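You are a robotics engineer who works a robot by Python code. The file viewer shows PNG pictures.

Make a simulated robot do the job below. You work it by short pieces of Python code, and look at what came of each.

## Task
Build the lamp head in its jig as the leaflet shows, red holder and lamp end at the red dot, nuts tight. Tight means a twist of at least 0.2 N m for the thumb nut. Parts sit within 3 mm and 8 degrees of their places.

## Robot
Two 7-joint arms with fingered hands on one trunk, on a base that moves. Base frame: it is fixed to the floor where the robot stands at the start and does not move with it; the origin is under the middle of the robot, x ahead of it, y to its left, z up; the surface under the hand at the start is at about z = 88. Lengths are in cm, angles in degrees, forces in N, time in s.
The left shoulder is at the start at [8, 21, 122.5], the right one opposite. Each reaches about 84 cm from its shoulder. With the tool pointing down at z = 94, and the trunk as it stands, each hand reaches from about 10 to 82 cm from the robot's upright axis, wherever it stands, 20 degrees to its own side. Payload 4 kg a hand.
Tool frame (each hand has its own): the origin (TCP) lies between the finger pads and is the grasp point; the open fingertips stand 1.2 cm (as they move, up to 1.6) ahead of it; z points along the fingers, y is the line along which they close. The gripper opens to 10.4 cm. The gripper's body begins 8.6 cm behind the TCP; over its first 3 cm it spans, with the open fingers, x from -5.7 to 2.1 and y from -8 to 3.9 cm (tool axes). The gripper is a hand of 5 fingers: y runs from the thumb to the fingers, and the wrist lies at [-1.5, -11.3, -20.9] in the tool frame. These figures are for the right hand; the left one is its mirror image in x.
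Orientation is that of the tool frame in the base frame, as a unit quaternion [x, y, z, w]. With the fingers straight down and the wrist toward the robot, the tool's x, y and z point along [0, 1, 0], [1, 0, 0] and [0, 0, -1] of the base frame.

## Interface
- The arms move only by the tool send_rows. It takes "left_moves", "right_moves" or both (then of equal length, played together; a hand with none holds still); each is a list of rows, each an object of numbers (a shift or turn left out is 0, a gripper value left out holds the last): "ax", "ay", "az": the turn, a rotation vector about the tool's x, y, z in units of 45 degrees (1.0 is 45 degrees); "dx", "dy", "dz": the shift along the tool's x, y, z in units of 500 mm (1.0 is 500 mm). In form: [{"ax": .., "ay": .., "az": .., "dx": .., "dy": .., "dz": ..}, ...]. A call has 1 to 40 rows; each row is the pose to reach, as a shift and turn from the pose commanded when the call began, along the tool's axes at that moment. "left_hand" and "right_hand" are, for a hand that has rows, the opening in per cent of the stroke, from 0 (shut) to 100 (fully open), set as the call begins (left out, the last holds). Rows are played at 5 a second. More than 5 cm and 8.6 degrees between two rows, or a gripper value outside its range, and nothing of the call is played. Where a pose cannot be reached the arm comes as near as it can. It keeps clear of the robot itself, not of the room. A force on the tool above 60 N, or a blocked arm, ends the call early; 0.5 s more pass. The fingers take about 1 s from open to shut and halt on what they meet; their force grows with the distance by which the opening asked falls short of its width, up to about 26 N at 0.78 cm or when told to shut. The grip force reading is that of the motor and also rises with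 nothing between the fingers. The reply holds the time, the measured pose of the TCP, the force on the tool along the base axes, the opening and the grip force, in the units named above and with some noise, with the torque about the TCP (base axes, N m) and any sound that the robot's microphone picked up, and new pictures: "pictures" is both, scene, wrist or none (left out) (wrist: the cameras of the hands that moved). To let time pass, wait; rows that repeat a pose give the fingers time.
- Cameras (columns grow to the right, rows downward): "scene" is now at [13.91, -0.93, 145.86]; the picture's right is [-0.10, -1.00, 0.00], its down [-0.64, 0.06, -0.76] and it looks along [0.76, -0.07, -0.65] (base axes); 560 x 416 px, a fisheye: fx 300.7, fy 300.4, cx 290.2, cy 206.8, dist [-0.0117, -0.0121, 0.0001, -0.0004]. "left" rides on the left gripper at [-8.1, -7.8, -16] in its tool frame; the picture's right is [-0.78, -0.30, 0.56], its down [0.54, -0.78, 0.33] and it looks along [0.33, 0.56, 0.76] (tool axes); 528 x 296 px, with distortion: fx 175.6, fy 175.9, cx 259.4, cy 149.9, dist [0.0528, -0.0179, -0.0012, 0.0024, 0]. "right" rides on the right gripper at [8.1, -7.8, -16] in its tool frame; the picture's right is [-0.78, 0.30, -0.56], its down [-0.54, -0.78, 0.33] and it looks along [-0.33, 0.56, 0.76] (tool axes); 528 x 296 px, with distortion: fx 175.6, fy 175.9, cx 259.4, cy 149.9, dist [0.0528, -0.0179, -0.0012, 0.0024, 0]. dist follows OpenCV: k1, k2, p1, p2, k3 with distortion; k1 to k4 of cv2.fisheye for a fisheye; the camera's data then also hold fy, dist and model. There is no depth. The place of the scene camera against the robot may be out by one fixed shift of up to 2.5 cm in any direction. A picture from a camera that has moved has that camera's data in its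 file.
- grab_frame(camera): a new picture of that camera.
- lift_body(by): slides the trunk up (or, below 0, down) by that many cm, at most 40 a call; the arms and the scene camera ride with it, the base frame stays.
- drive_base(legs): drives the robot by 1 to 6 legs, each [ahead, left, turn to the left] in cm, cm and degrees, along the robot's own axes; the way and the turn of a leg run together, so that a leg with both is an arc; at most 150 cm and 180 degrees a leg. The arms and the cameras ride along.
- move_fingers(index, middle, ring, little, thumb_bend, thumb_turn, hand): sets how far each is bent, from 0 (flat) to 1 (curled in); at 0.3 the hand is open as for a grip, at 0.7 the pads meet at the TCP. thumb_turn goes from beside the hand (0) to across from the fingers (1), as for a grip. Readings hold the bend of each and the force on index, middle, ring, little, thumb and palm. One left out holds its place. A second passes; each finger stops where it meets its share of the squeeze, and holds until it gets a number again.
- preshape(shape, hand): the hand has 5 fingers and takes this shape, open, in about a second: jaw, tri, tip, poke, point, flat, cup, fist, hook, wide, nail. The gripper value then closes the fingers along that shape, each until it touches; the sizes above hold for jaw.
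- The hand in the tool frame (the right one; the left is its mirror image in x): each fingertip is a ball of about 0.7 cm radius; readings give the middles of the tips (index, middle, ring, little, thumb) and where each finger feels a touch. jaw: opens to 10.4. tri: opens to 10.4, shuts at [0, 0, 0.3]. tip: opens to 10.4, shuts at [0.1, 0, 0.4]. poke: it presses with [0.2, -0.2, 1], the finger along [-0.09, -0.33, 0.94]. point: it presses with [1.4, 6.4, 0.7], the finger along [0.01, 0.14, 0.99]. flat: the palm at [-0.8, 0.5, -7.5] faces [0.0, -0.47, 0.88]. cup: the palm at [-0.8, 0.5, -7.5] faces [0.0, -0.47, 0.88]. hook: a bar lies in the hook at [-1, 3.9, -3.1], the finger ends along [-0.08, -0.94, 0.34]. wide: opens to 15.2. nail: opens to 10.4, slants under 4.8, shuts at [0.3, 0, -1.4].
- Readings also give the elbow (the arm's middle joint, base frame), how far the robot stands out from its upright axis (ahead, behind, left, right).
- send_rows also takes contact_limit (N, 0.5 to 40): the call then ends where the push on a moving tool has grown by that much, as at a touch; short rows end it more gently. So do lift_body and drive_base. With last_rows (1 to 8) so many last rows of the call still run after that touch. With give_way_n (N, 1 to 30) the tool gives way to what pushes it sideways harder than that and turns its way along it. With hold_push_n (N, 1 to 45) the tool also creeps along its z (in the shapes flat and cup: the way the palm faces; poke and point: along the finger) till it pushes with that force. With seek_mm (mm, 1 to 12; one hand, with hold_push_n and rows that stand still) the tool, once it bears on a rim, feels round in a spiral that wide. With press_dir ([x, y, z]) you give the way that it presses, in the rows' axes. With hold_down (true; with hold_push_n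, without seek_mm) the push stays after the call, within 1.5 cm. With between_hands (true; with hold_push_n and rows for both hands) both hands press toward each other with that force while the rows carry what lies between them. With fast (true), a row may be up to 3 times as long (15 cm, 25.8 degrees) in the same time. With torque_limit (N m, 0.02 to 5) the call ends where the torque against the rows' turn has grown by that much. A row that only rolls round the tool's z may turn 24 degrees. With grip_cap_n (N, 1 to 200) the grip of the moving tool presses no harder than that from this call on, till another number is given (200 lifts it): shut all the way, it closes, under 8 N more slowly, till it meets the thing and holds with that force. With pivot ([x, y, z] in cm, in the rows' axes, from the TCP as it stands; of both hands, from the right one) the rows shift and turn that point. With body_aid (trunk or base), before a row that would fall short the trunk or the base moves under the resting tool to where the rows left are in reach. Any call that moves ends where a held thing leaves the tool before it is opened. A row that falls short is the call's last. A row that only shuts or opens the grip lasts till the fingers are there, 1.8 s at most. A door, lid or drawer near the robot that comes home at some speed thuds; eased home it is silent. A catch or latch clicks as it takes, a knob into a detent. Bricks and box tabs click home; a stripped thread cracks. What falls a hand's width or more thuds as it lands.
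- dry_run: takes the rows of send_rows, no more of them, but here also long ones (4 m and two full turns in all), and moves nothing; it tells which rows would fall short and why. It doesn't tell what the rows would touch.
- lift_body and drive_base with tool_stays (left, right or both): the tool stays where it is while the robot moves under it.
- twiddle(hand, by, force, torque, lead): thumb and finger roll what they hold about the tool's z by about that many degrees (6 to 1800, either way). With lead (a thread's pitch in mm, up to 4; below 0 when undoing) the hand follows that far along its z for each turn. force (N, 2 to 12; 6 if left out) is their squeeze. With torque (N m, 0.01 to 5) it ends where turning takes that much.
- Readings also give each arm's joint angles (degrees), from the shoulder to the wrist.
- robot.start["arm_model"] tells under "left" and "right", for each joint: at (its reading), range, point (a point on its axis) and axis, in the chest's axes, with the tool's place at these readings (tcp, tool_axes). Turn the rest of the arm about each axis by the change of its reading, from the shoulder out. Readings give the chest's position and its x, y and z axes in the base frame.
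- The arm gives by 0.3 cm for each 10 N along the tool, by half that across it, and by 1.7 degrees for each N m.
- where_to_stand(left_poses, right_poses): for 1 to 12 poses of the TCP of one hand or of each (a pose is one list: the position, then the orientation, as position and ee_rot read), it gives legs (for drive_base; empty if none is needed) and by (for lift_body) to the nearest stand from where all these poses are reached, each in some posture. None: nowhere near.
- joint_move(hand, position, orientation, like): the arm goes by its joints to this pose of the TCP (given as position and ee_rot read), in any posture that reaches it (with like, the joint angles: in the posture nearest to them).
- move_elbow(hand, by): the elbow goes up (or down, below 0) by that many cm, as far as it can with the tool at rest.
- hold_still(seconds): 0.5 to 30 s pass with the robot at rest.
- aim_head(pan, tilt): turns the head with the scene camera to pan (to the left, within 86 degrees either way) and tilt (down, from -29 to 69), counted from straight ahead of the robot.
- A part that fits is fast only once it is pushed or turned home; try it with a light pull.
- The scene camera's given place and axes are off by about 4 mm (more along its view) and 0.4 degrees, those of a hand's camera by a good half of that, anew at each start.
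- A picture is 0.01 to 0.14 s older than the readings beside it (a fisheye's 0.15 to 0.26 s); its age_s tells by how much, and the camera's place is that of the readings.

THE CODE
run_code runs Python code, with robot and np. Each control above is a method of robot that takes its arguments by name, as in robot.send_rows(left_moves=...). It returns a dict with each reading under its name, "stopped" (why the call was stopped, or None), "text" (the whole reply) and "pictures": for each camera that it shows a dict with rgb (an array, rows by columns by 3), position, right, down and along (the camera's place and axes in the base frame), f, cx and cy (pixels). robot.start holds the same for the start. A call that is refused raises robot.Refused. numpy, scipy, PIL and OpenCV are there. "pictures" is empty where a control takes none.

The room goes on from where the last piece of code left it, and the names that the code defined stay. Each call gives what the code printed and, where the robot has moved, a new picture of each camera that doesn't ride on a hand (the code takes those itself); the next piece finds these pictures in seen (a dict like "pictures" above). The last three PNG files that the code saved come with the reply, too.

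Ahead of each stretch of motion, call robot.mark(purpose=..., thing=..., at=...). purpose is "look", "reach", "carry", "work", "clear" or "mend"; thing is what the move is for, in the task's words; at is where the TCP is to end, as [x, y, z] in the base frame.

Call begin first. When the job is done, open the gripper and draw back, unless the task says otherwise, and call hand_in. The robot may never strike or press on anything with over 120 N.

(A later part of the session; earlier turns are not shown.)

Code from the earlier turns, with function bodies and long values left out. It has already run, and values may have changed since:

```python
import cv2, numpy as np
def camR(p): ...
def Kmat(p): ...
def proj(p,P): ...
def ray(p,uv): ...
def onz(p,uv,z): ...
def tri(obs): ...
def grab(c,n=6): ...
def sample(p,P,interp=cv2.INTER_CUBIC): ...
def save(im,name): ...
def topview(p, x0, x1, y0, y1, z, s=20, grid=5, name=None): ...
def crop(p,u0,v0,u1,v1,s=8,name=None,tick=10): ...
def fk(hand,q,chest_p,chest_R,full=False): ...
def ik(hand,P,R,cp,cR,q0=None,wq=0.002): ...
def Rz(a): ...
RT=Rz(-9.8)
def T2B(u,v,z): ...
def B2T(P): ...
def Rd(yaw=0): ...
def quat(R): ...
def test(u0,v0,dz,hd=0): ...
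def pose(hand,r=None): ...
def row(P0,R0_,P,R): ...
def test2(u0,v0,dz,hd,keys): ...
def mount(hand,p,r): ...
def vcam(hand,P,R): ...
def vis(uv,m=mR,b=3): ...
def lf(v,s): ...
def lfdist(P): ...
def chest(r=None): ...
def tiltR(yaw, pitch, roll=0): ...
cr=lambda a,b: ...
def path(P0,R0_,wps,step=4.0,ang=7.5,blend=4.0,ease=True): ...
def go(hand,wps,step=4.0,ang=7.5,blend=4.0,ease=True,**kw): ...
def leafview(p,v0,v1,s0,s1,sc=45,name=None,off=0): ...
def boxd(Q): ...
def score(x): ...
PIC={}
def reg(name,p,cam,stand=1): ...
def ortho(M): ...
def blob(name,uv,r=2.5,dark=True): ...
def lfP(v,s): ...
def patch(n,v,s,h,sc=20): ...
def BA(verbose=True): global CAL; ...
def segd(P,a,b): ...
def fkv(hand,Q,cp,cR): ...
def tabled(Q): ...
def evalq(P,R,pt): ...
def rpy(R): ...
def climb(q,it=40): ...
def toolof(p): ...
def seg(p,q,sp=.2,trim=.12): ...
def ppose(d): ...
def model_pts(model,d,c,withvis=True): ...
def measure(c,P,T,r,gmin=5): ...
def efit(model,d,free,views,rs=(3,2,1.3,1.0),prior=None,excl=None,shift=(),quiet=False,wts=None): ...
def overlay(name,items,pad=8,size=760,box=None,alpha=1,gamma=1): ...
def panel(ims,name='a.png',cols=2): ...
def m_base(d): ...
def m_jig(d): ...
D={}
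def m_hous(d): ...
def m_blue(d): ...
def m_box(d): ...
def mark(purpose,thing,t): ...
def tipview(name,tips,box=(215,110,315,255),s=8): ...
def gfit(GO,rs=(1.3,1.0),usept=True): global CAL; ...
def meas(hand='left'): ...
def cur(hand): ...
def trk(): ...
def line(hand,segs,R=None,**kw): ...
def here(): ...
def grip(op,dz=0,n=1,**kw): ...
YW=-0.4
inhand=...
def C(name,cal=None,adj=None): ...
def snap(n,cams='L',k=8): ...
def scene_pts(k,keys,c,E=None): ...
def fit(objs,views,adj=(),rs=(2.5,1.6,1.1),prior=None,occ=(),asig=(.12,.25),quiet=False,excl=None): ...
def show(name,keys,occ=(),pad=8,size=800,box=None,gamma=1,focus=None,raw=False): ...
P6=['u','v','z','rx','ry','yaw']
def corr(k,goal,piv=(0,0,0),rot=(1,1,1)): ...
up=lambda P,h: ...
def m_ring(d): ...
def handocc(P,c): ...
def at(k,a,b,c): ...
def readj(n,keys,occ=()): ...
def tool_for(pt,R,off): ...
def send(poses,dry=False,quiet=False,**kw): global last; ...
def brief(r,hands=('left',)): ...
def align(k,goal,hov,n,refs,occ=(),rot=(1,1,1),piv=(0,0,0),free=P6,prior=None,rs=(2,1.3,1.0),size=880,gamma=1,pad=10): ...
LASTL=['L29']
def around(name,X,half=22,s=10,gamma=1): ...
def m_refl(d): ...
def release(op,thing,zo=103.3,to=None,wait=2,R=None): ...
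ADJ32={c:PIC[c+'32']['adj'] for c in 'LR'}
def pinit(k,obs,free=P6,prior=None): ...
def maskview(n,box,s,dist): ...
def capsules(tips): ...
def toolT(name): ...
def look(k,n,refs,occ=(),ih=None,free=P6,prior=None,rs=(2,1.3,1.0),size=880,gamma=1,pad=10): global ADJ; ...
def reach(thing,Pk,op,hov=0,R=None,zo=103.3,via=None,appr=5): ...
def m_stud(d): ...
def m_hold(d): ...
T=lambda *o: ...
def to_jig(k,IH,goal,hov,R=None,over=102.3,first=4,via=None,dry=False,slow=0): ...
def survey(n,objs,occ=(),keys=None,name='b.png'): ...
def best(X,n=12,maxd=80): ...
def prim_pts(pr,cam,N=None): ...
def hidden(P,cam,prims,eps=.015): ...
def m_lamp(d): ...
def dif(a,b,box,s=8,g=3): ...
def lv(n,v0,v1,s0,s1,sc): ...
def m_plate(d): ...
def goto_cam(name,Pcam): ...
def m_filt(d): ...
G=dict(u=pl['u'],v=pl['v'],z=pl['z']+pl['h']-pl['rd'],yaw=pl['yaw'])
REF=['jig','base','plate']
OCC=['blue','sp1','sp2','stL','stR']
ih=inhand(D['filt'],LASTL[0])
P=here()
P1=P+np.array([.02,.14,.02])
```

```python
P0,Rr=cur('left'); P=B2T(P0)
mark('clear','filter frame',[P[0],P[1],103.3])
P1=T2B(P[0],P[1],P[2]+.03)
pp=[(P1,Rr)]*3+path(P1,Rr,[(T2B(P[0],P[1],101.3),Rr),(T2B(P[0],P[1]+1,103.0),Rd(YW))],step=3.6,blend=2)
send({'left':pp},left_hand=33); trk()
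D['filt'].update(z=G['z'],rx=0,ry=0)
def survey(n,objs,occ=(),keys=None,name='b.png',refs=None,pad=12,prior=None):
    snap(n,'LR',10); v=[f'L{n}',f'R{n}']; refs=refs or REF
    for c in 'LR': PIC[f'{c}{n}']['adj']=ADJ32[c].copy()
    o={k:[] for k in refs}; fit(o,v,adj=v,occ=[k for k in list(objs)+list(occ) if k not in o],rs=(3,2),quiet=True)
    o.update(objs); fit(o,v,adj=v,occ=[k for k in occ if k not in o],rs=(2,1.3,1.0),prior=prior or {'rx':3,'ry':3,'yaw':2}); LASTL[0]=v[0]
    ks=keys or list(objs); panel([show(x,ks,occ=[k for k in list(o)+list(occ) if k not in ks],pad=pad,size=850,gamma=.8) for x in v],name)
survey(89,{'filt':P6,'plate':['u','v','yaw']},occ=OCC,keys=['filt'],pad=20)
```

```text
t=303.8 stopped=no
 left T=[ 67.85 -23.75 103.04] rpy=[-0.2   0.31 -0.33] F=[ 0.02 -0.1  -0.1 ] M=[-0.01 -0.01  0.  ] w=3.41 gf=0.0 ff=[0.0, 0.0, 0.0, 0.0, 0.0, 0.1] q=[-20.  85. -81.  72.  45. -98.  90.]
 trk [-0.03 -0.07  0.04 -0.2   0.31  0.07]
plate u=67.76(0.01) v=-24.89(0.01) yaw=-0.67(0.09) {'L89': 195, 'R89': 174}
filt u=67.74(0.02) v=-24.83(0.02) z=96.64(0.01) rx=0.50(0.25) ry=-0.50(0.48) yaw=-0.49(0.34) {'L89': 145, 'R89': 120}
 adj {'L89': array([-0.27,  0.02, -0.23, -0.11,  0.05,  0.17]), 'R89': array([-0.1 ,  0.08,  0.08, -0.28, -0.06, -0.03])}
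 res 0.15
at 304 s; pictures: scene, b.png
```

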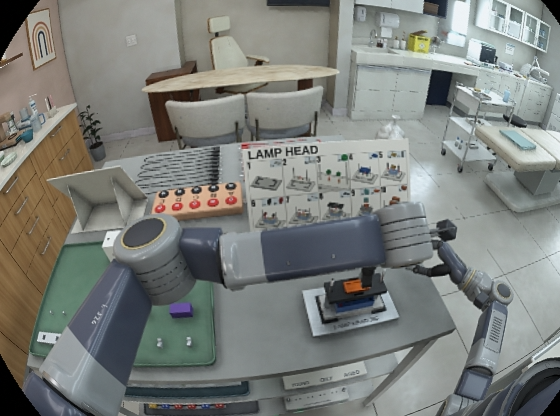

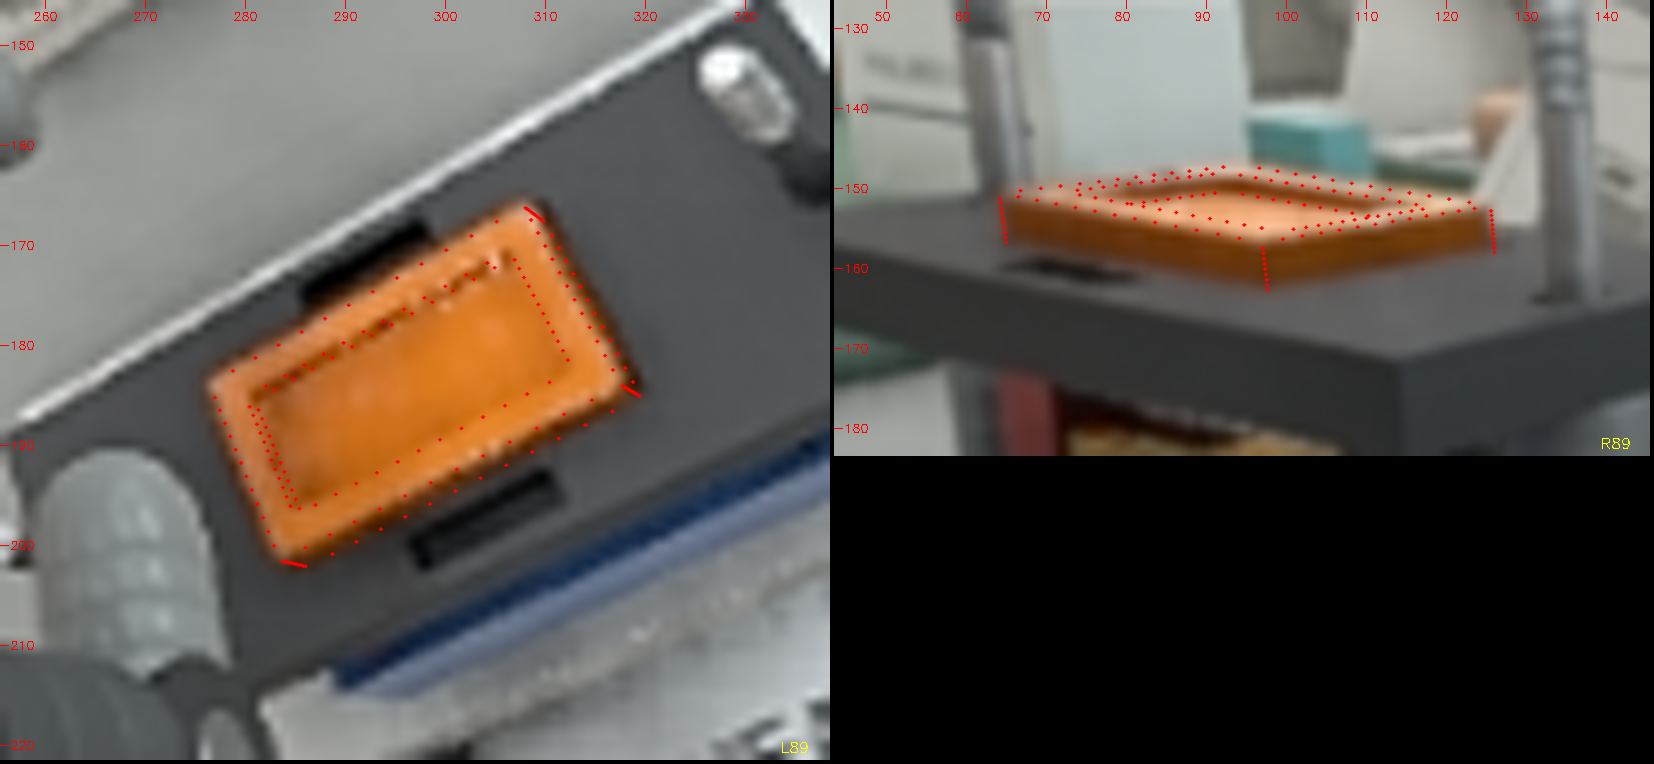

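```python
Pk=np.array([90.6+.2,12.78+.08,92.35]); R=Rd(YW)
mark('reach','light guide',Pk)
wp=[(T2B(70,-8,103.3),R),(T2B(Pk[0]-5,Pk[1]-4,101),R),(T2B(*up(Pk,5)),R),(T2B(*up(Pk,2.3)),R)]
t=go('left',wp,blend=3,dry=True); print(t)
t2=go('left',wp+[(T2B(*Pk),R)],blend=3,dry=True); print(t2)
if 'short' not in t and 'short' not in t2:
    r=robot.preshape(shape='tri',hand='left'); last=r
    go('left',wp,blend=3,left_hand=32); trk(); print(last['left_fingertips'])
    snap(90,'L',12); PIC['L90']['adj']=ADJ32['L'].copy()
    fit({'guide':['u','v','z','yaw']},['L90'],rs=(3,2,1.2,1),prior={'z':.15}); print(toolT('L90')[0])
    panel([show('L90',['guide'],pad=25,size=1000)],'a.png',1)
```

```text
every row is in reach
left fingertips at the last pose, as now bent (base frame): [[93.7, -3.4, 95.7], [91.2, -1.8, 99.0], [91.2, -0.2, 99.8], [91.2, 0.9, 100.5], [88.9, -2.6, 95.9]]
every row is in reach
left fingertips at the last pose, as now bent (base frame): [[93.7, -3.4, 93.4], [91.2, -1.8, 96.7], [91.1, -0.2, 97.5], [91.2, 0.9, 98.2], [88.9, -2.6, 93.6]]
t=308.5 stopped=no
 left T=[90.58 13.03 94.44] rpy=[-0.19  0.3  -0.39] F=[ 0.69  0.12 -0.3 ] M=[-0.04  0.03  0.01] w=3.33 gf=0.1 ff=[0.1, 0.1, 0.1, 0.0, 0.1, 0.0] q=[ 36.  74. -83.  71.  49. -63.  44.]
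 trk [-0.22  0.17 -0.21 -0.18  0.3   0.01]
[[-0.88, 2.36, 0.48], [0.88, 2.44, 0.39], [2.47, -0.68, -5.57], [3.64, -0.93, -6.16], [-0.02, -2.38, 0.33]]
guide u=90.67(0.04) v=12.94(0.03) z=88.40(0.08) yaw=-0.34(0.60) {'L90': 91}
 res 0.13
[90.49 13.   94.67]
at 309 s; pictures: scene, a.png
```

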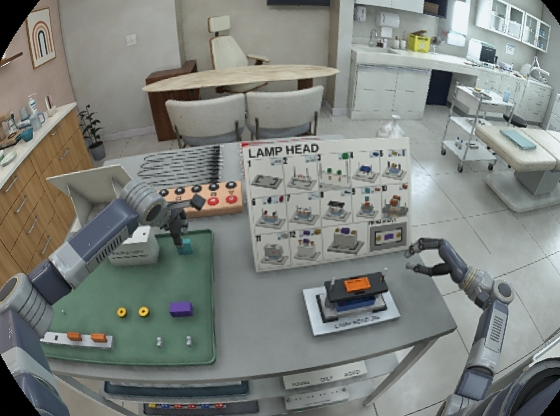

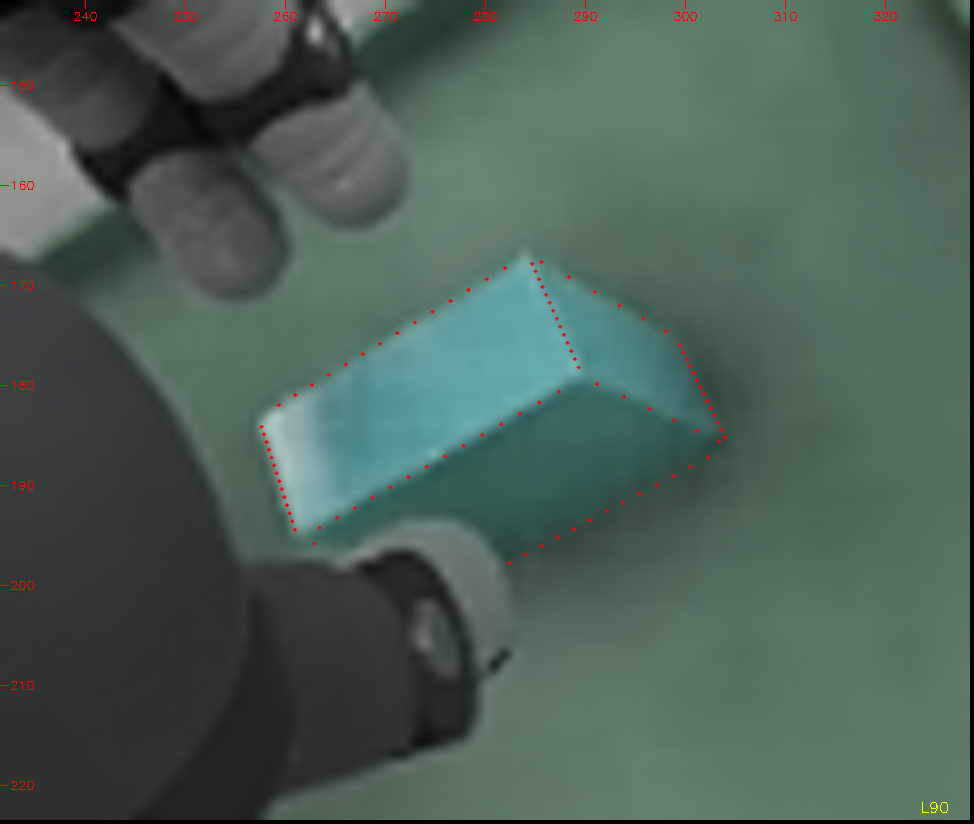

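```python
Pc=goto_cam('L90',[90.67,12.94,92.3])
line('left',[(up(Pc,.7),.8),(Pc,.35),(Pc,1)],contact_limit=3)
r=grip(0,n=1,grip_cap_n=9)
snap(91,'L',10); PIC['L91']['adj']=ADJ32['L'].copy()
fit({'guide':P6},['L91'],rs=(3,2,1.2,1),prior={'z':.1,'rx':2,'ry':2}); IH=inhand(D['guide'],'L91'); print(IH); LASTL[0]='L91'
panel([show('L91',['guide'],pad=25,size=1000)],'a.png',1)
```

```text
t=310.0 stopped=no
 left T=[90.86 12.83 92.06] rpy=[-0.16  0.27 -0.32] F=[0.66 0.32 0.5 ] M=[ 0.   -0.02  0.01] w=3.33 gf=0.0 ff=[0.0, 0.0, 0.1, 0.0, 0.1, 0.1] q=[ 35.  73. -85.  68.  47. -60.  45.]
 trk [-0.12  0.03 -0.22 -0.16  0.27  0.08]
t=311.7 stopped=no
 left T=[90.84 12.82 92.06] rpy=[-0.19  0.28 -0.32] F=[ 1.05 -0.22 -1.1 ] M=[ 0.01 -0.04  0.02] w=1.22 gf=9.1 ff=[4.4, 4.1, 0.0, 0.0, 8.4, 0.0] q=[ 35.  73. -85.  68.  47. -60.  45.]
 left_mean force: [-0.07, 0.04, -0.08] | left_touch: [[-0.9, 0.72, 0.38], [0.9, 0.71, 0.43], -, -, [-0.01, -0.88, 0.38]]
 tips [[-0.85, 1.19, 0.4], [0.91, 1.23, 0.34], [2.46, -0.66, -6.12], [3.58, -0.77, -6.78], [0.04, -1.38, 0.35]]
guide u=90.68(0.06) v=12.93(0.04) z=88.34(0.10) rx=0.77(0.39) ry=1.49(0.61) yaw=0.05(0.76) {'L91': 67}
 res 0.1
(array([ 0.14, -0.08,  3.96]), array([[ 0.  ,  1.  , -0.01],
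       [ 1.  , -0.  ,  0.03],
       [ 0.03, -0.01, -1.  ]]))
at 312 s; pictures: scene, a.png
```

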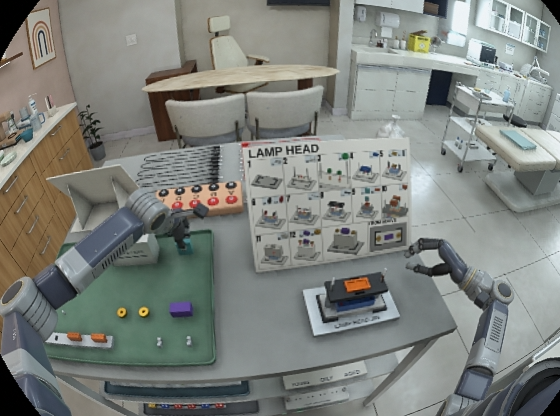

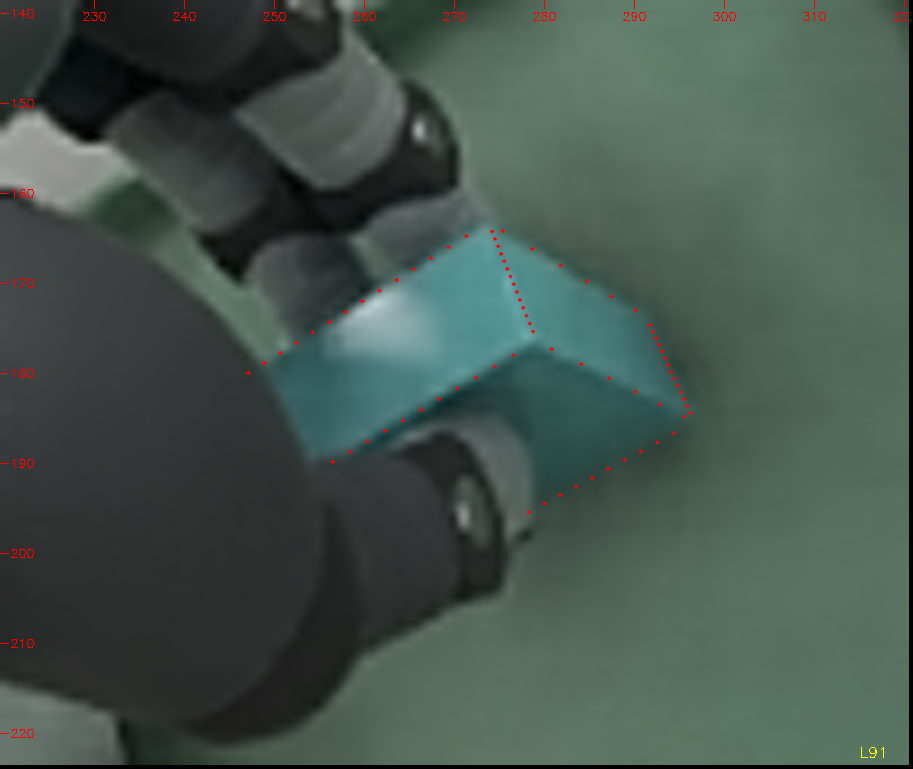

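```python
ft=D['filt']; G=dict(u=ft['u'],v=ft['v']-.02,z=ft['z']+ft['h']-ft['rd'],yaw=-.55); gp=np.array([G['u'],G['v'],G['z']]); print(G)
REF=['jig','base','plate','filt']
mark('carry','light guide',tool_for(gp,Rd(YW),IH[0]))
to_jig('guide',IH,gp,0.8,R=Rd(-.8),over=102.2,first=4)
ADJ=dict(ADJ32); look('guide',92,REF,OCC,ih=IH,pad=16)
print(' off',np.array([D['guide'][p]-G.get(p,0) for p in P6]))
```

```text
{'u': 67.74178646277984, 'v': -24.845597096725424, 'z': 97.20841978913253, 'yaw': -0.55}
t=316.4 stopped=no
 left T=[ 67.72 -24.98 101.89] rpy=[-0.25  0.19 -0.8 ] F=[-0.38  0.44 -1.  ] M=[ 0.01 -0.03  0.03] w=1.22 gf=9.3 ff=[4.2, 4.1, 0.0, 0.0, 8.3, 0.0] q=[-22.  87. -85.  69.  48. -95.  91.]
 left_touch: [[-0.88, 0.72, 0.43], [0.89, 0.71, 0.36], -, -, [-0.03, -0.9, 0.25]]
 trk [-0.1   0.   -0.08 -0.25  0.2   0.  ]
 pred [ 67.63 -24.72  98.27   0.5    1.71  -0.47]
guide u=67.57(0.02) v=-24.78(0.02) z=98.38(0.01) rx=-0.44(0.30) ry=1.89(0.32) yaw=-0.19(0.40) {'L92': 67, 'R92': 60}
 res 0.12
 off [-0.18  0.07  1.17 -0.44  1.89  0.36]
at 316 s; pictures: scene, a.png
```

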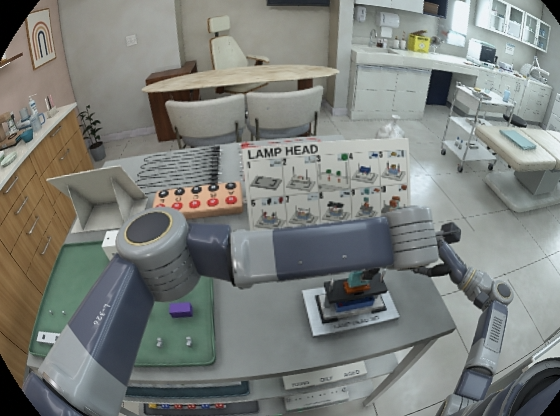

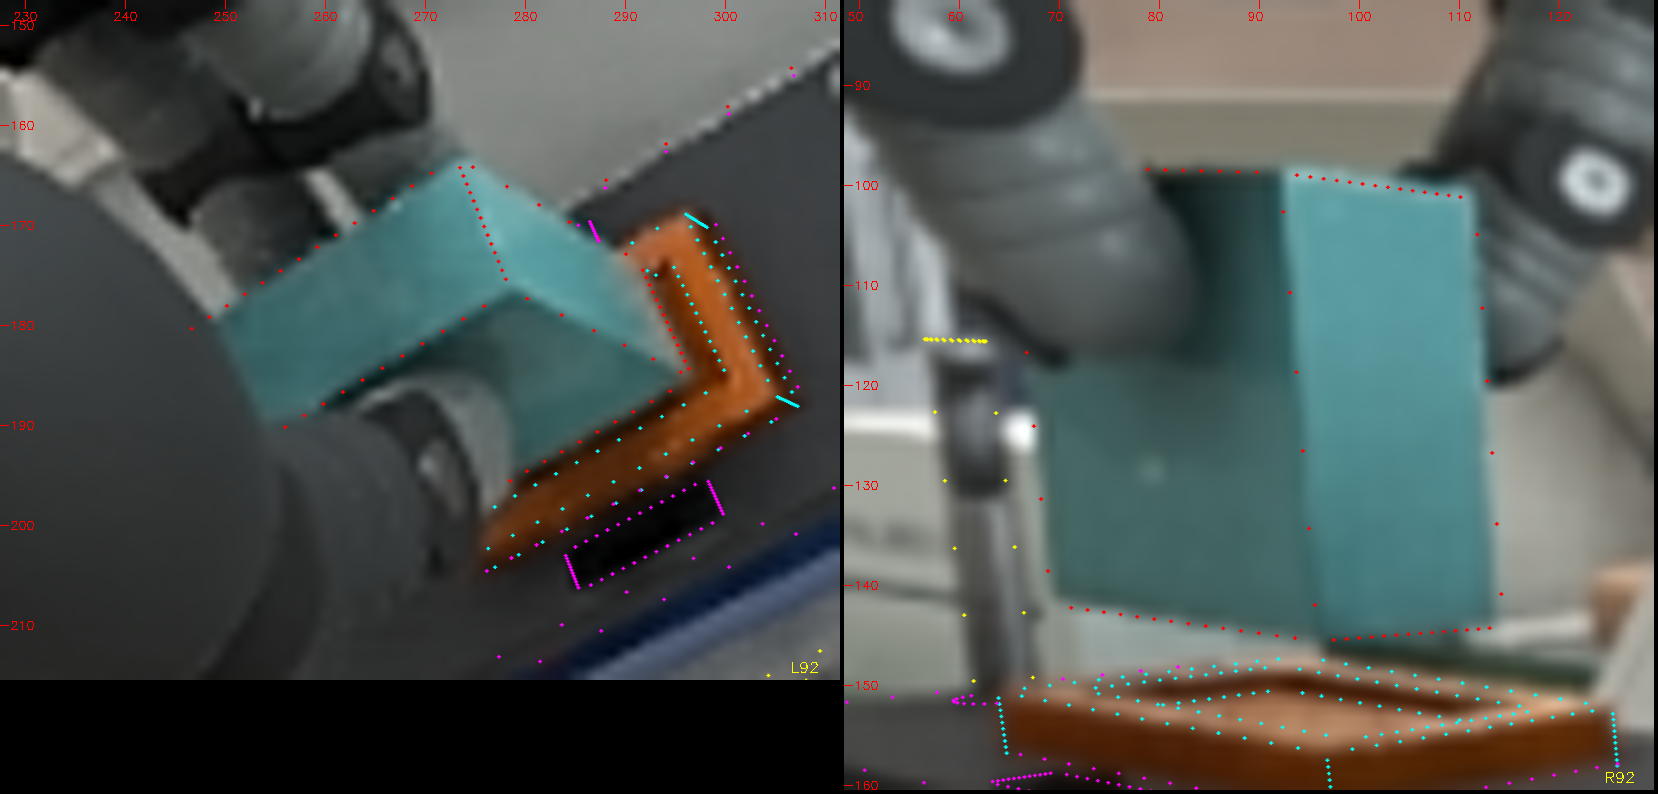

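```python
fit({'guide':P6+['A','B','h']},['L92','R92'],occ=REF+OCC,rs=(1.3,1,1))
align('guide',G,.48,93,REF,OCC,rot=(.7,.85,.6),pad=14,rs=(1.5,1.1,1),prior={'rx':1,'ry':1,'yaw':1})
```

```text
guide u=67.55(0.02) v=-24.80(0.04) z=98.38(0.01) rx=-0.20(0.33) ry=1.60(0.34) yaw=0.11(0.53) A=1.56(0.02) B=3.93(0.08) h=4.40(0.02) {'L92': 69, 'R92': 60}
 res 0.09
 shift [ 0.19 -0.04 -0.69] turn [ 0.14 -1.36 -0.4 ]
t=317.7 stopped=no
 left T=[ 67.81 -25.25 101.26] rpy=[-0.33 -1.22 -1.08] F=[-0.26 -0.86 -2.1 ] M=[-0.04  0.03  0.  ] w=1.04 gf=9.2 ff=[4.3, 3.7, 0.1, 0.1, 8.1, 0.0] q=[-22.  86. -86.  69.  47. -94.  92.]
 left_touch: [[-0.98, 0.58, 0.48], [0.9, 0.66, 0.4], -, -, [-0.03, -0.91, 0.27]]
 trk [-0.12 -0.21 -0.03 -0.49  0.15  0.11]
 pred [ 67.67 -24.97  97.68  -0.3    0.23  -0.17]
guide u=67.65(0.02) v=-24.95(0.02) z=97.72(0.01) rx=0.02(0.27) ry=-0.32(0.29) yaw=-1.03(0.38) {'L93': 66, 'R93': 63}
 res 0.14
 off [-0.09 -0.11  0.51  0.02 -0.32 -0.48]
at 318 s; pictures: scene, a.png
```

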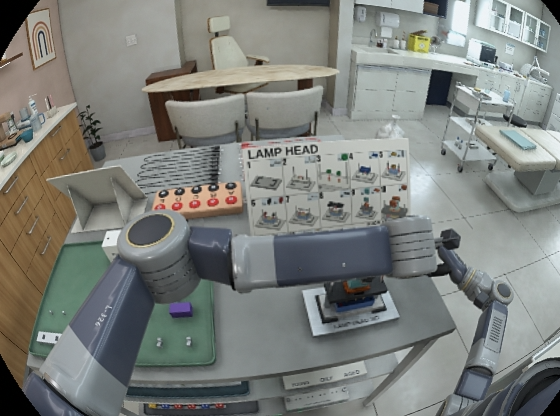

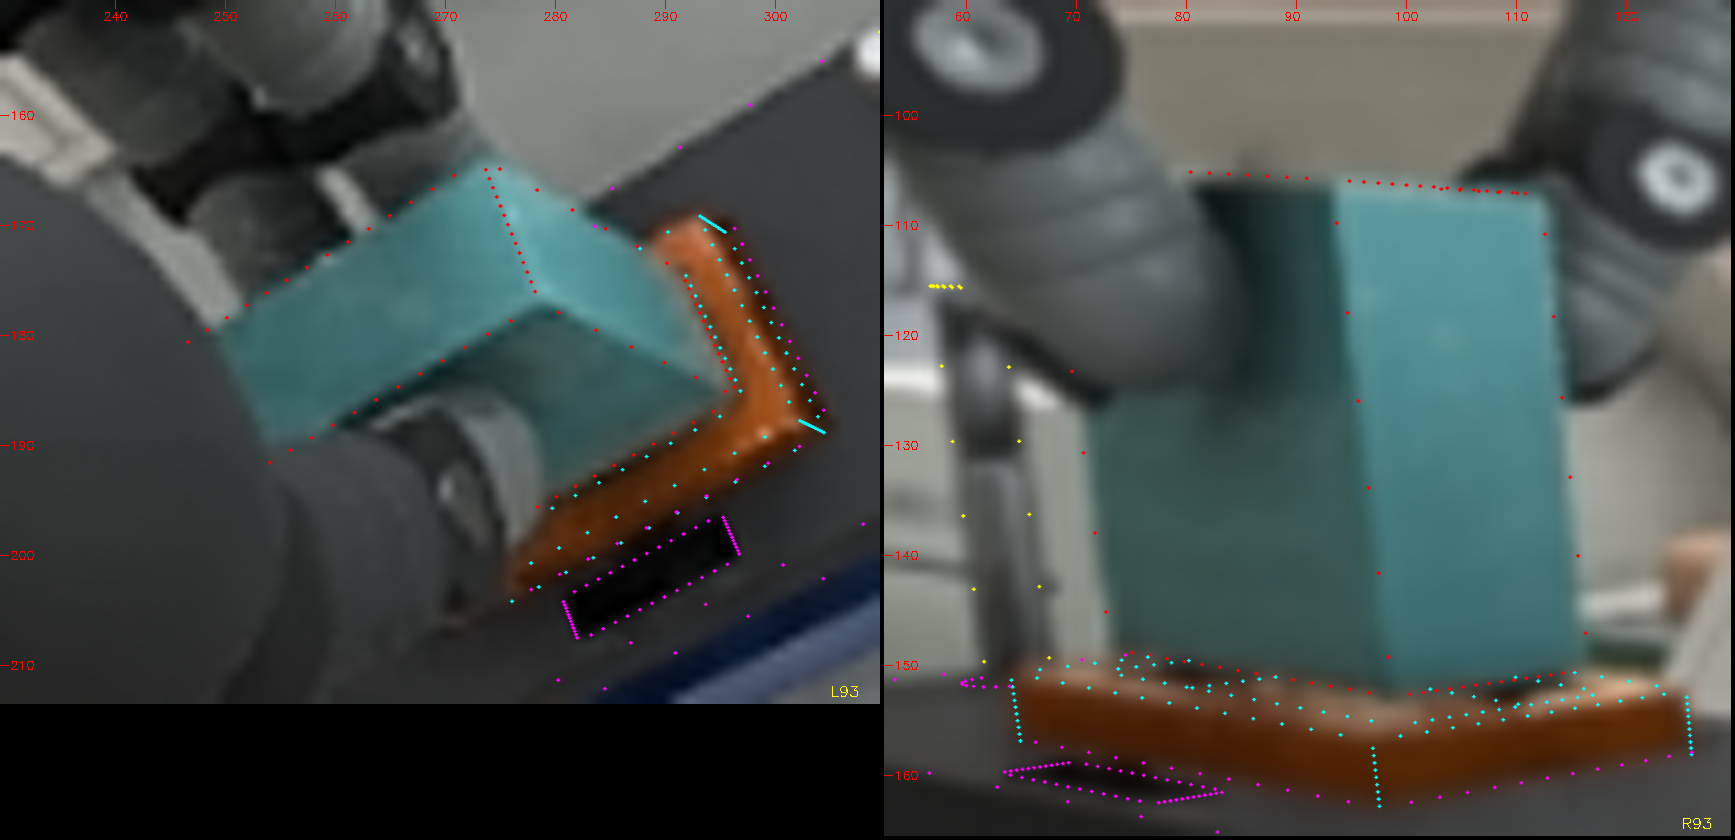

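```python
ih=inhand(D['guide'],LASTL[0]); P=here(); P1=P+np.array([.07,.13,-.05])
r=line('left',[(P1,.08),(P1,1),(up(P1,-.6),.09)],contact_limit=2.5)
look('guide',94,REF,OCC,ih=ih,pad=14,rs=(1.5,1.1,1),prior={'rx':1.5,'ry':1.5,'yaw':1})
print(' off',np.array([D['guide'][p]-G.get(p,0) for p in P6]))
```

```text
t=319.7 stopped=stopped in row 8 (left hand): the force on the tool changed by as much
 left T=[ 68.12 -24.76 101.01] rpy=[-0.27 -1.24 -1.06] F=[-0.1  -0.02  0.3 ] M=[-0.01 -0.01 -0.01] w=1.15 gf=9.0 ff=[4.4, 4.4, 0.0, 0.0, 9.0, 0.0] q=[-22.  86. -86.  69.  46. -94.  92.]
 left_touch: [[-0.74, 0.67, 0.38], [0.91, 0.65, 0.42], -, -, [0.0, -0.89, 0.3]]
 trk [ 0.12  0.15  0.   -0.42  0.12  0.13]
 pred [ 67.85 -24.72  97.54  -0.01  -0.39  -1.06]
guide u=67.90(0.02) v=-24.73(0.02) z=97.50(0.01) rx=-0.66(0.26) ry=-1.04(0.30) yaw=-1.31(0.35) {'L94': 68, 'R94': 74}
 res 0.12
 off [ 0.16  0.12  0.29 -0.66 -1.04 -0.76]
at 320 s; pictures: scene, a.png
```

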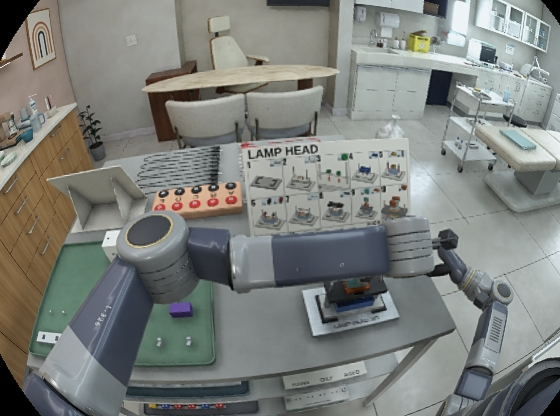

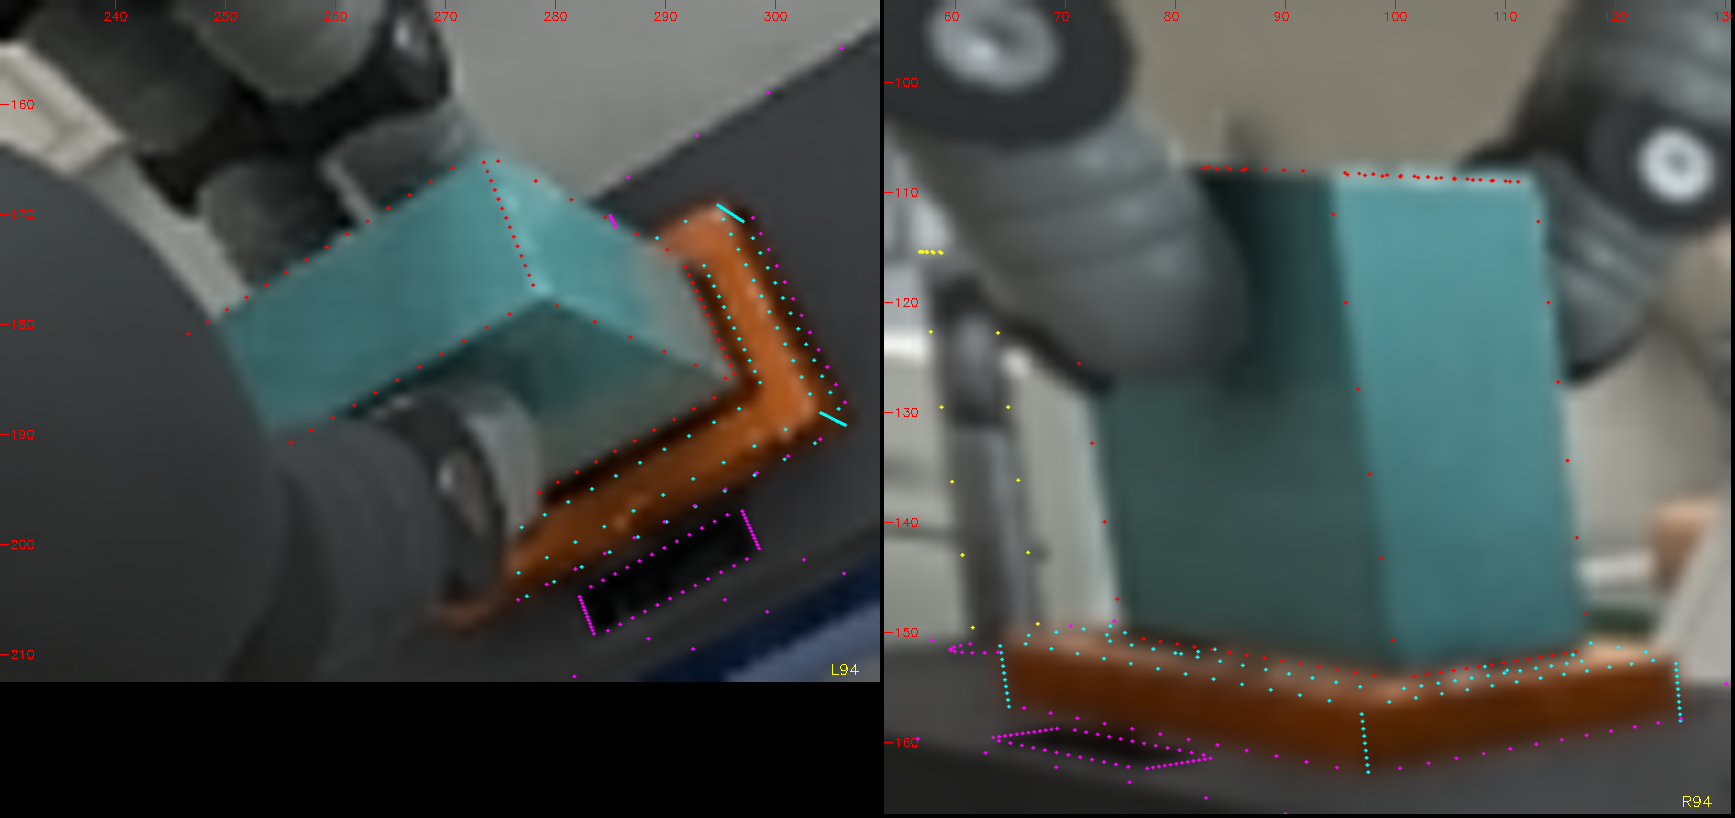

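```python
ih=inhand(D['guide'],LASTL[0]); P0,Rr=cur('left')
dv=RT@np.array([-.16,-.14,0])
r=send({'left':[(P0+dv*t,Rr) for t in (.25,.5,.75,1,1,1)]},hold_push_n=1.5); trk()
look('guide',95,REF,OCC,ih=ih,pad=14,rs=(1.5,1.1,1),prior={'rx':1.5,'ry':1.5,'yaw':1})
print(' off',np.array([D['guide'][p]-G.get(p,0) for p in P6]))
```

```text
t=321.2 stopped=no
 left T=[ 67.85 -24.99 101.04] rpy=[-0.2 -1.2 -1.1] F=[-0.44 -0.38 -1.2 ] M=[0.01 0.02 0.  ] w=1.13 gf=9.3 ff=[4.5, 4.4, 0.0, 0.0, 8.9, 0.0] q=[-22.  86. -86.  69.  46. -94.  92.]
 left_mean force: [-0.21, -0.19, -0.99] | left_touch: [[-0.77, 0.8, 0.34], [0.86, 0.66, 0.37], -, -, [-0.01, -0.92, 0.35]]
 trk [ 0.01  0.06  0.   -0.35  0.16  0.09]
 pred [ 67.74 -24.92  97.35  -0.61  -0.96  -1.28]
guide u=67.81(0.02) v=-24.97(0.02) z=97.41(0.01) rx=-1.02(0.32) ry=-2.67(0.30) yaw=-0.97(0.37) {'L95': 63, 'R95': 72}
 res 0.14
 off [ 0.07 -0.13  0.2  -1.02 -2.67 -0.42]
at 321 s; pictures: scene, a.png
```

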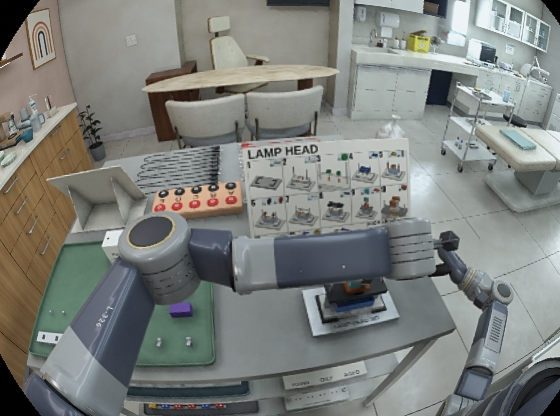

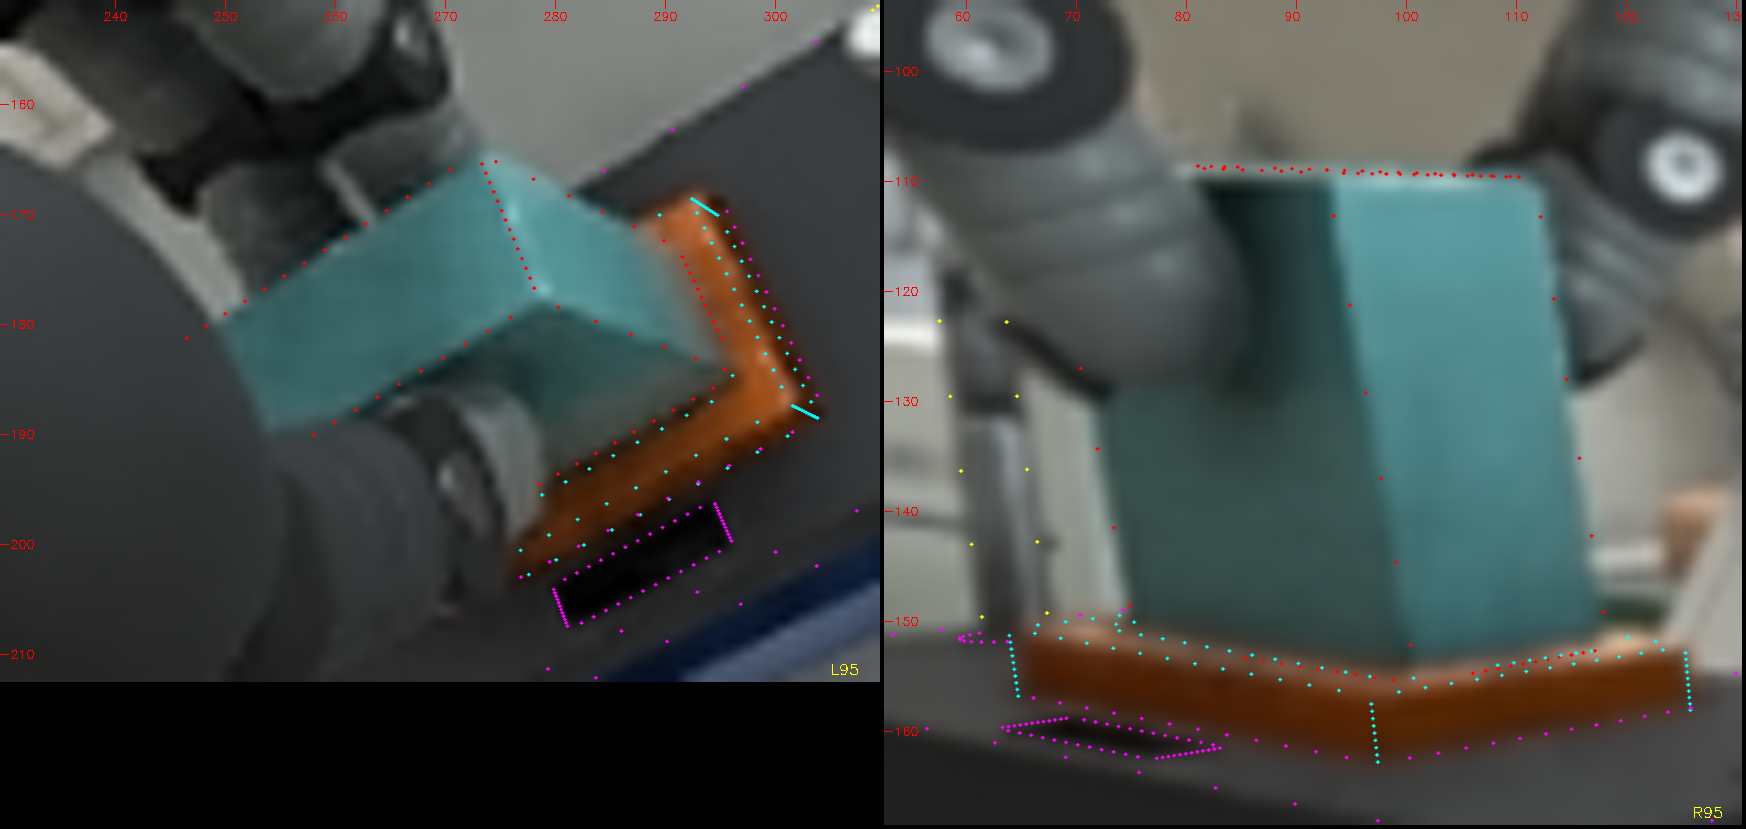

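```python
V=['L95','R95']
for c in 'LR': PIC[c+'95']['adj']=PIC[c+'94']['adj'].copy()
fit({'jig':[],'base':[],'plate':['u','v','yaw'],'filt':['u','v','yaw'],'guide':P6},V,adj=V,occ=OCC,rs=(2,1.3,1,1),prior={'rx':1.5,'ry':1.5,'yaw':1})
panel([show(n,['guide','filt','plate'],occ=OCC,pad=10,focus=['filt'],size=900,gamma=.7) for n in V]+[show(n,['guide','filt'],occ=OCC,pad=10,focus=['filt'],size=900,gamma=.7,raw=True) for n in V])
```

```text
plate u=67.76(0.01) v=-24.89(0.02) yaw=-0.66(0.09) {'L95': 161, 'R95': 179}
filt u=67.77(0.02) v=-24.91(0.02) yaw=-0.58(0.45) {'L95': 68, 'R95': 65}
guide u=67.80(0.02) v=-24.96(0.03) z=97.47(0.01) rx=-0.60(0.28) ry=-2.76(0.31) yaw=-0.94(0.36) {'L95': 64, 'R95': 79}
 adj {'L95': array([-0.13, -0.07, -0.15, -0.15,  0.09, -0.06]), 'R95': array([-0.09,  0.09,  0.05, -0.24, -0.03, -0.05])}
 res 0.16
at 321 s; pictures: a.png
```

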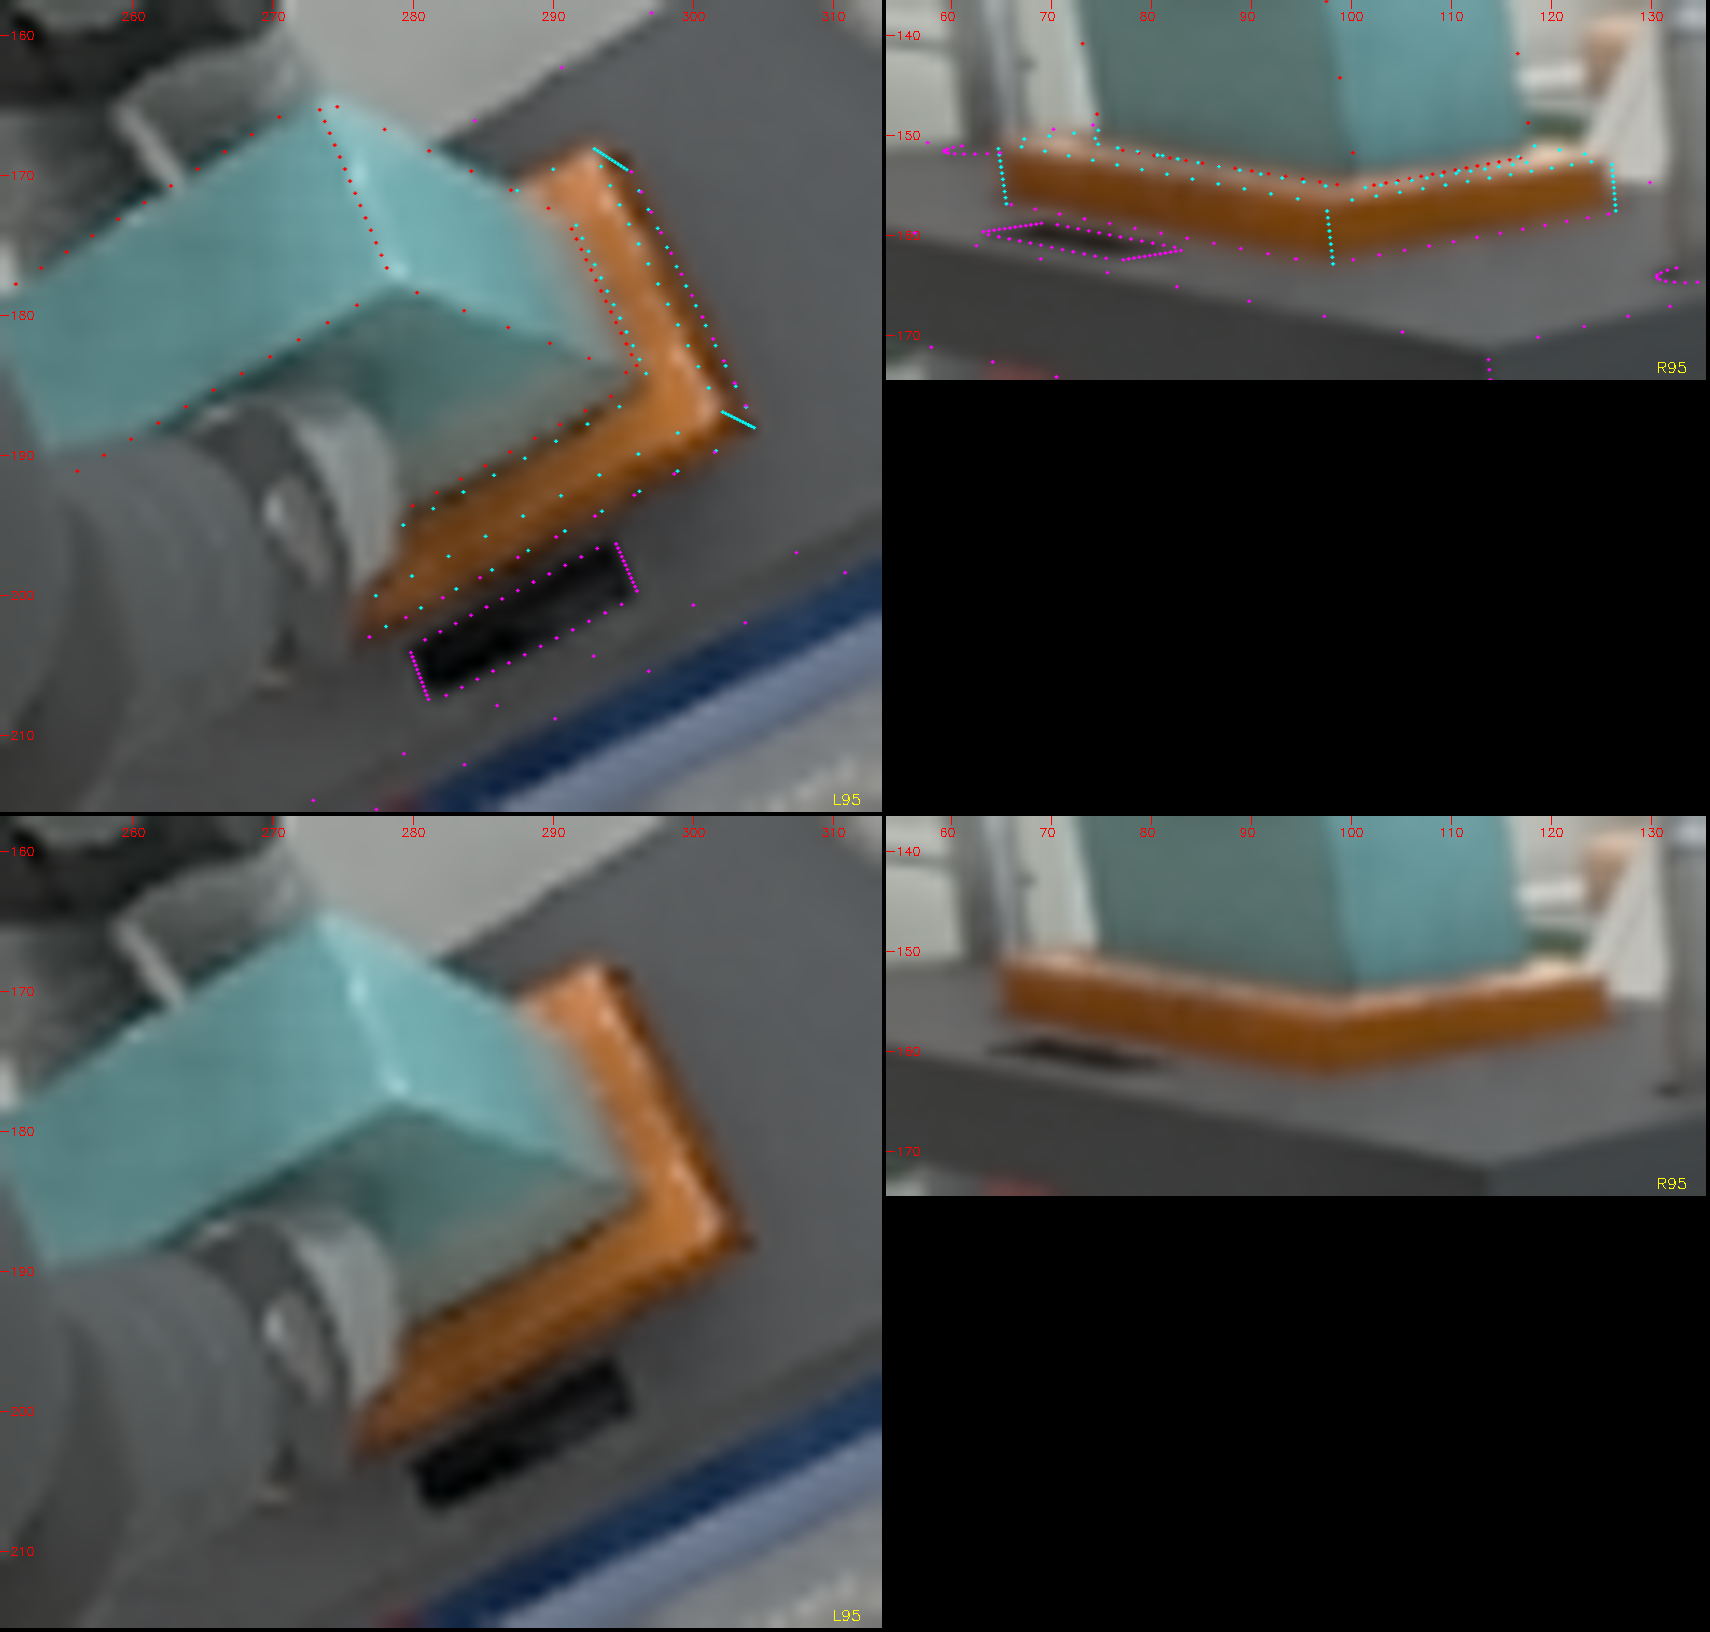

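```python
ft=D['filt']; G.update(u=ft['u'],v=ft['v'])
ih=inhand(D['guide'],LASTL[0]); P0,Rr=cur('left')
dv=RT@np.array([.12,0,0])
r=send({'left':[(P0+dv*t,Rr) for t in (0,0,0,0,.5,1,1)]},hold_push_n=3.5); trk()
look('guide',96,REF,OCC,ih=ih,pad=14,rs=(1.5,1.1,1),prior={'rx':1.5,'ry':2,'yaw':1})
print(' off',np.array([D['guide'][p]-G.get(p,0) for p in P6]))
```

```text
t=322.9 stopped=no
 left T=[ 67.88 -24.96 100.84] rpy=[-0.36 -1.27 -1.1 ] F=[0.28 0.15 2.5 ] M=[-0.04  0.01 -0.04] w=1.02 gf=8.8 ff=[4.3, 4.4, 0.0, 0.0, 9.0, 0.1] q=[-22.  86. -86.  69.  46. -94.  92.]
 left_touch: [[-0.74, 0.7, 0.4], [0.9, 0.7, 0.38], -, -, [0.03, -0.97, 0.34]]
 trk [-0.08  0.09 -0.   -0.52  0.09  0.09]
 pred [ 67.84 -24.96  97.32  -0.63  -2.95  -0.94]
guide u=67.77(0.02) v=-24.93(0.02) z=97.22(0.02) rx=-0.72(0.31) ry=-0.40(0.36) yaw=-0.54(0.40) {'L96': 64, 'R96': 46}
 res 0.16
 off [-0.   -0.02  0.02 -0.72 -0.4   0.01]
at 323 s; pictures: scene, a.png
```

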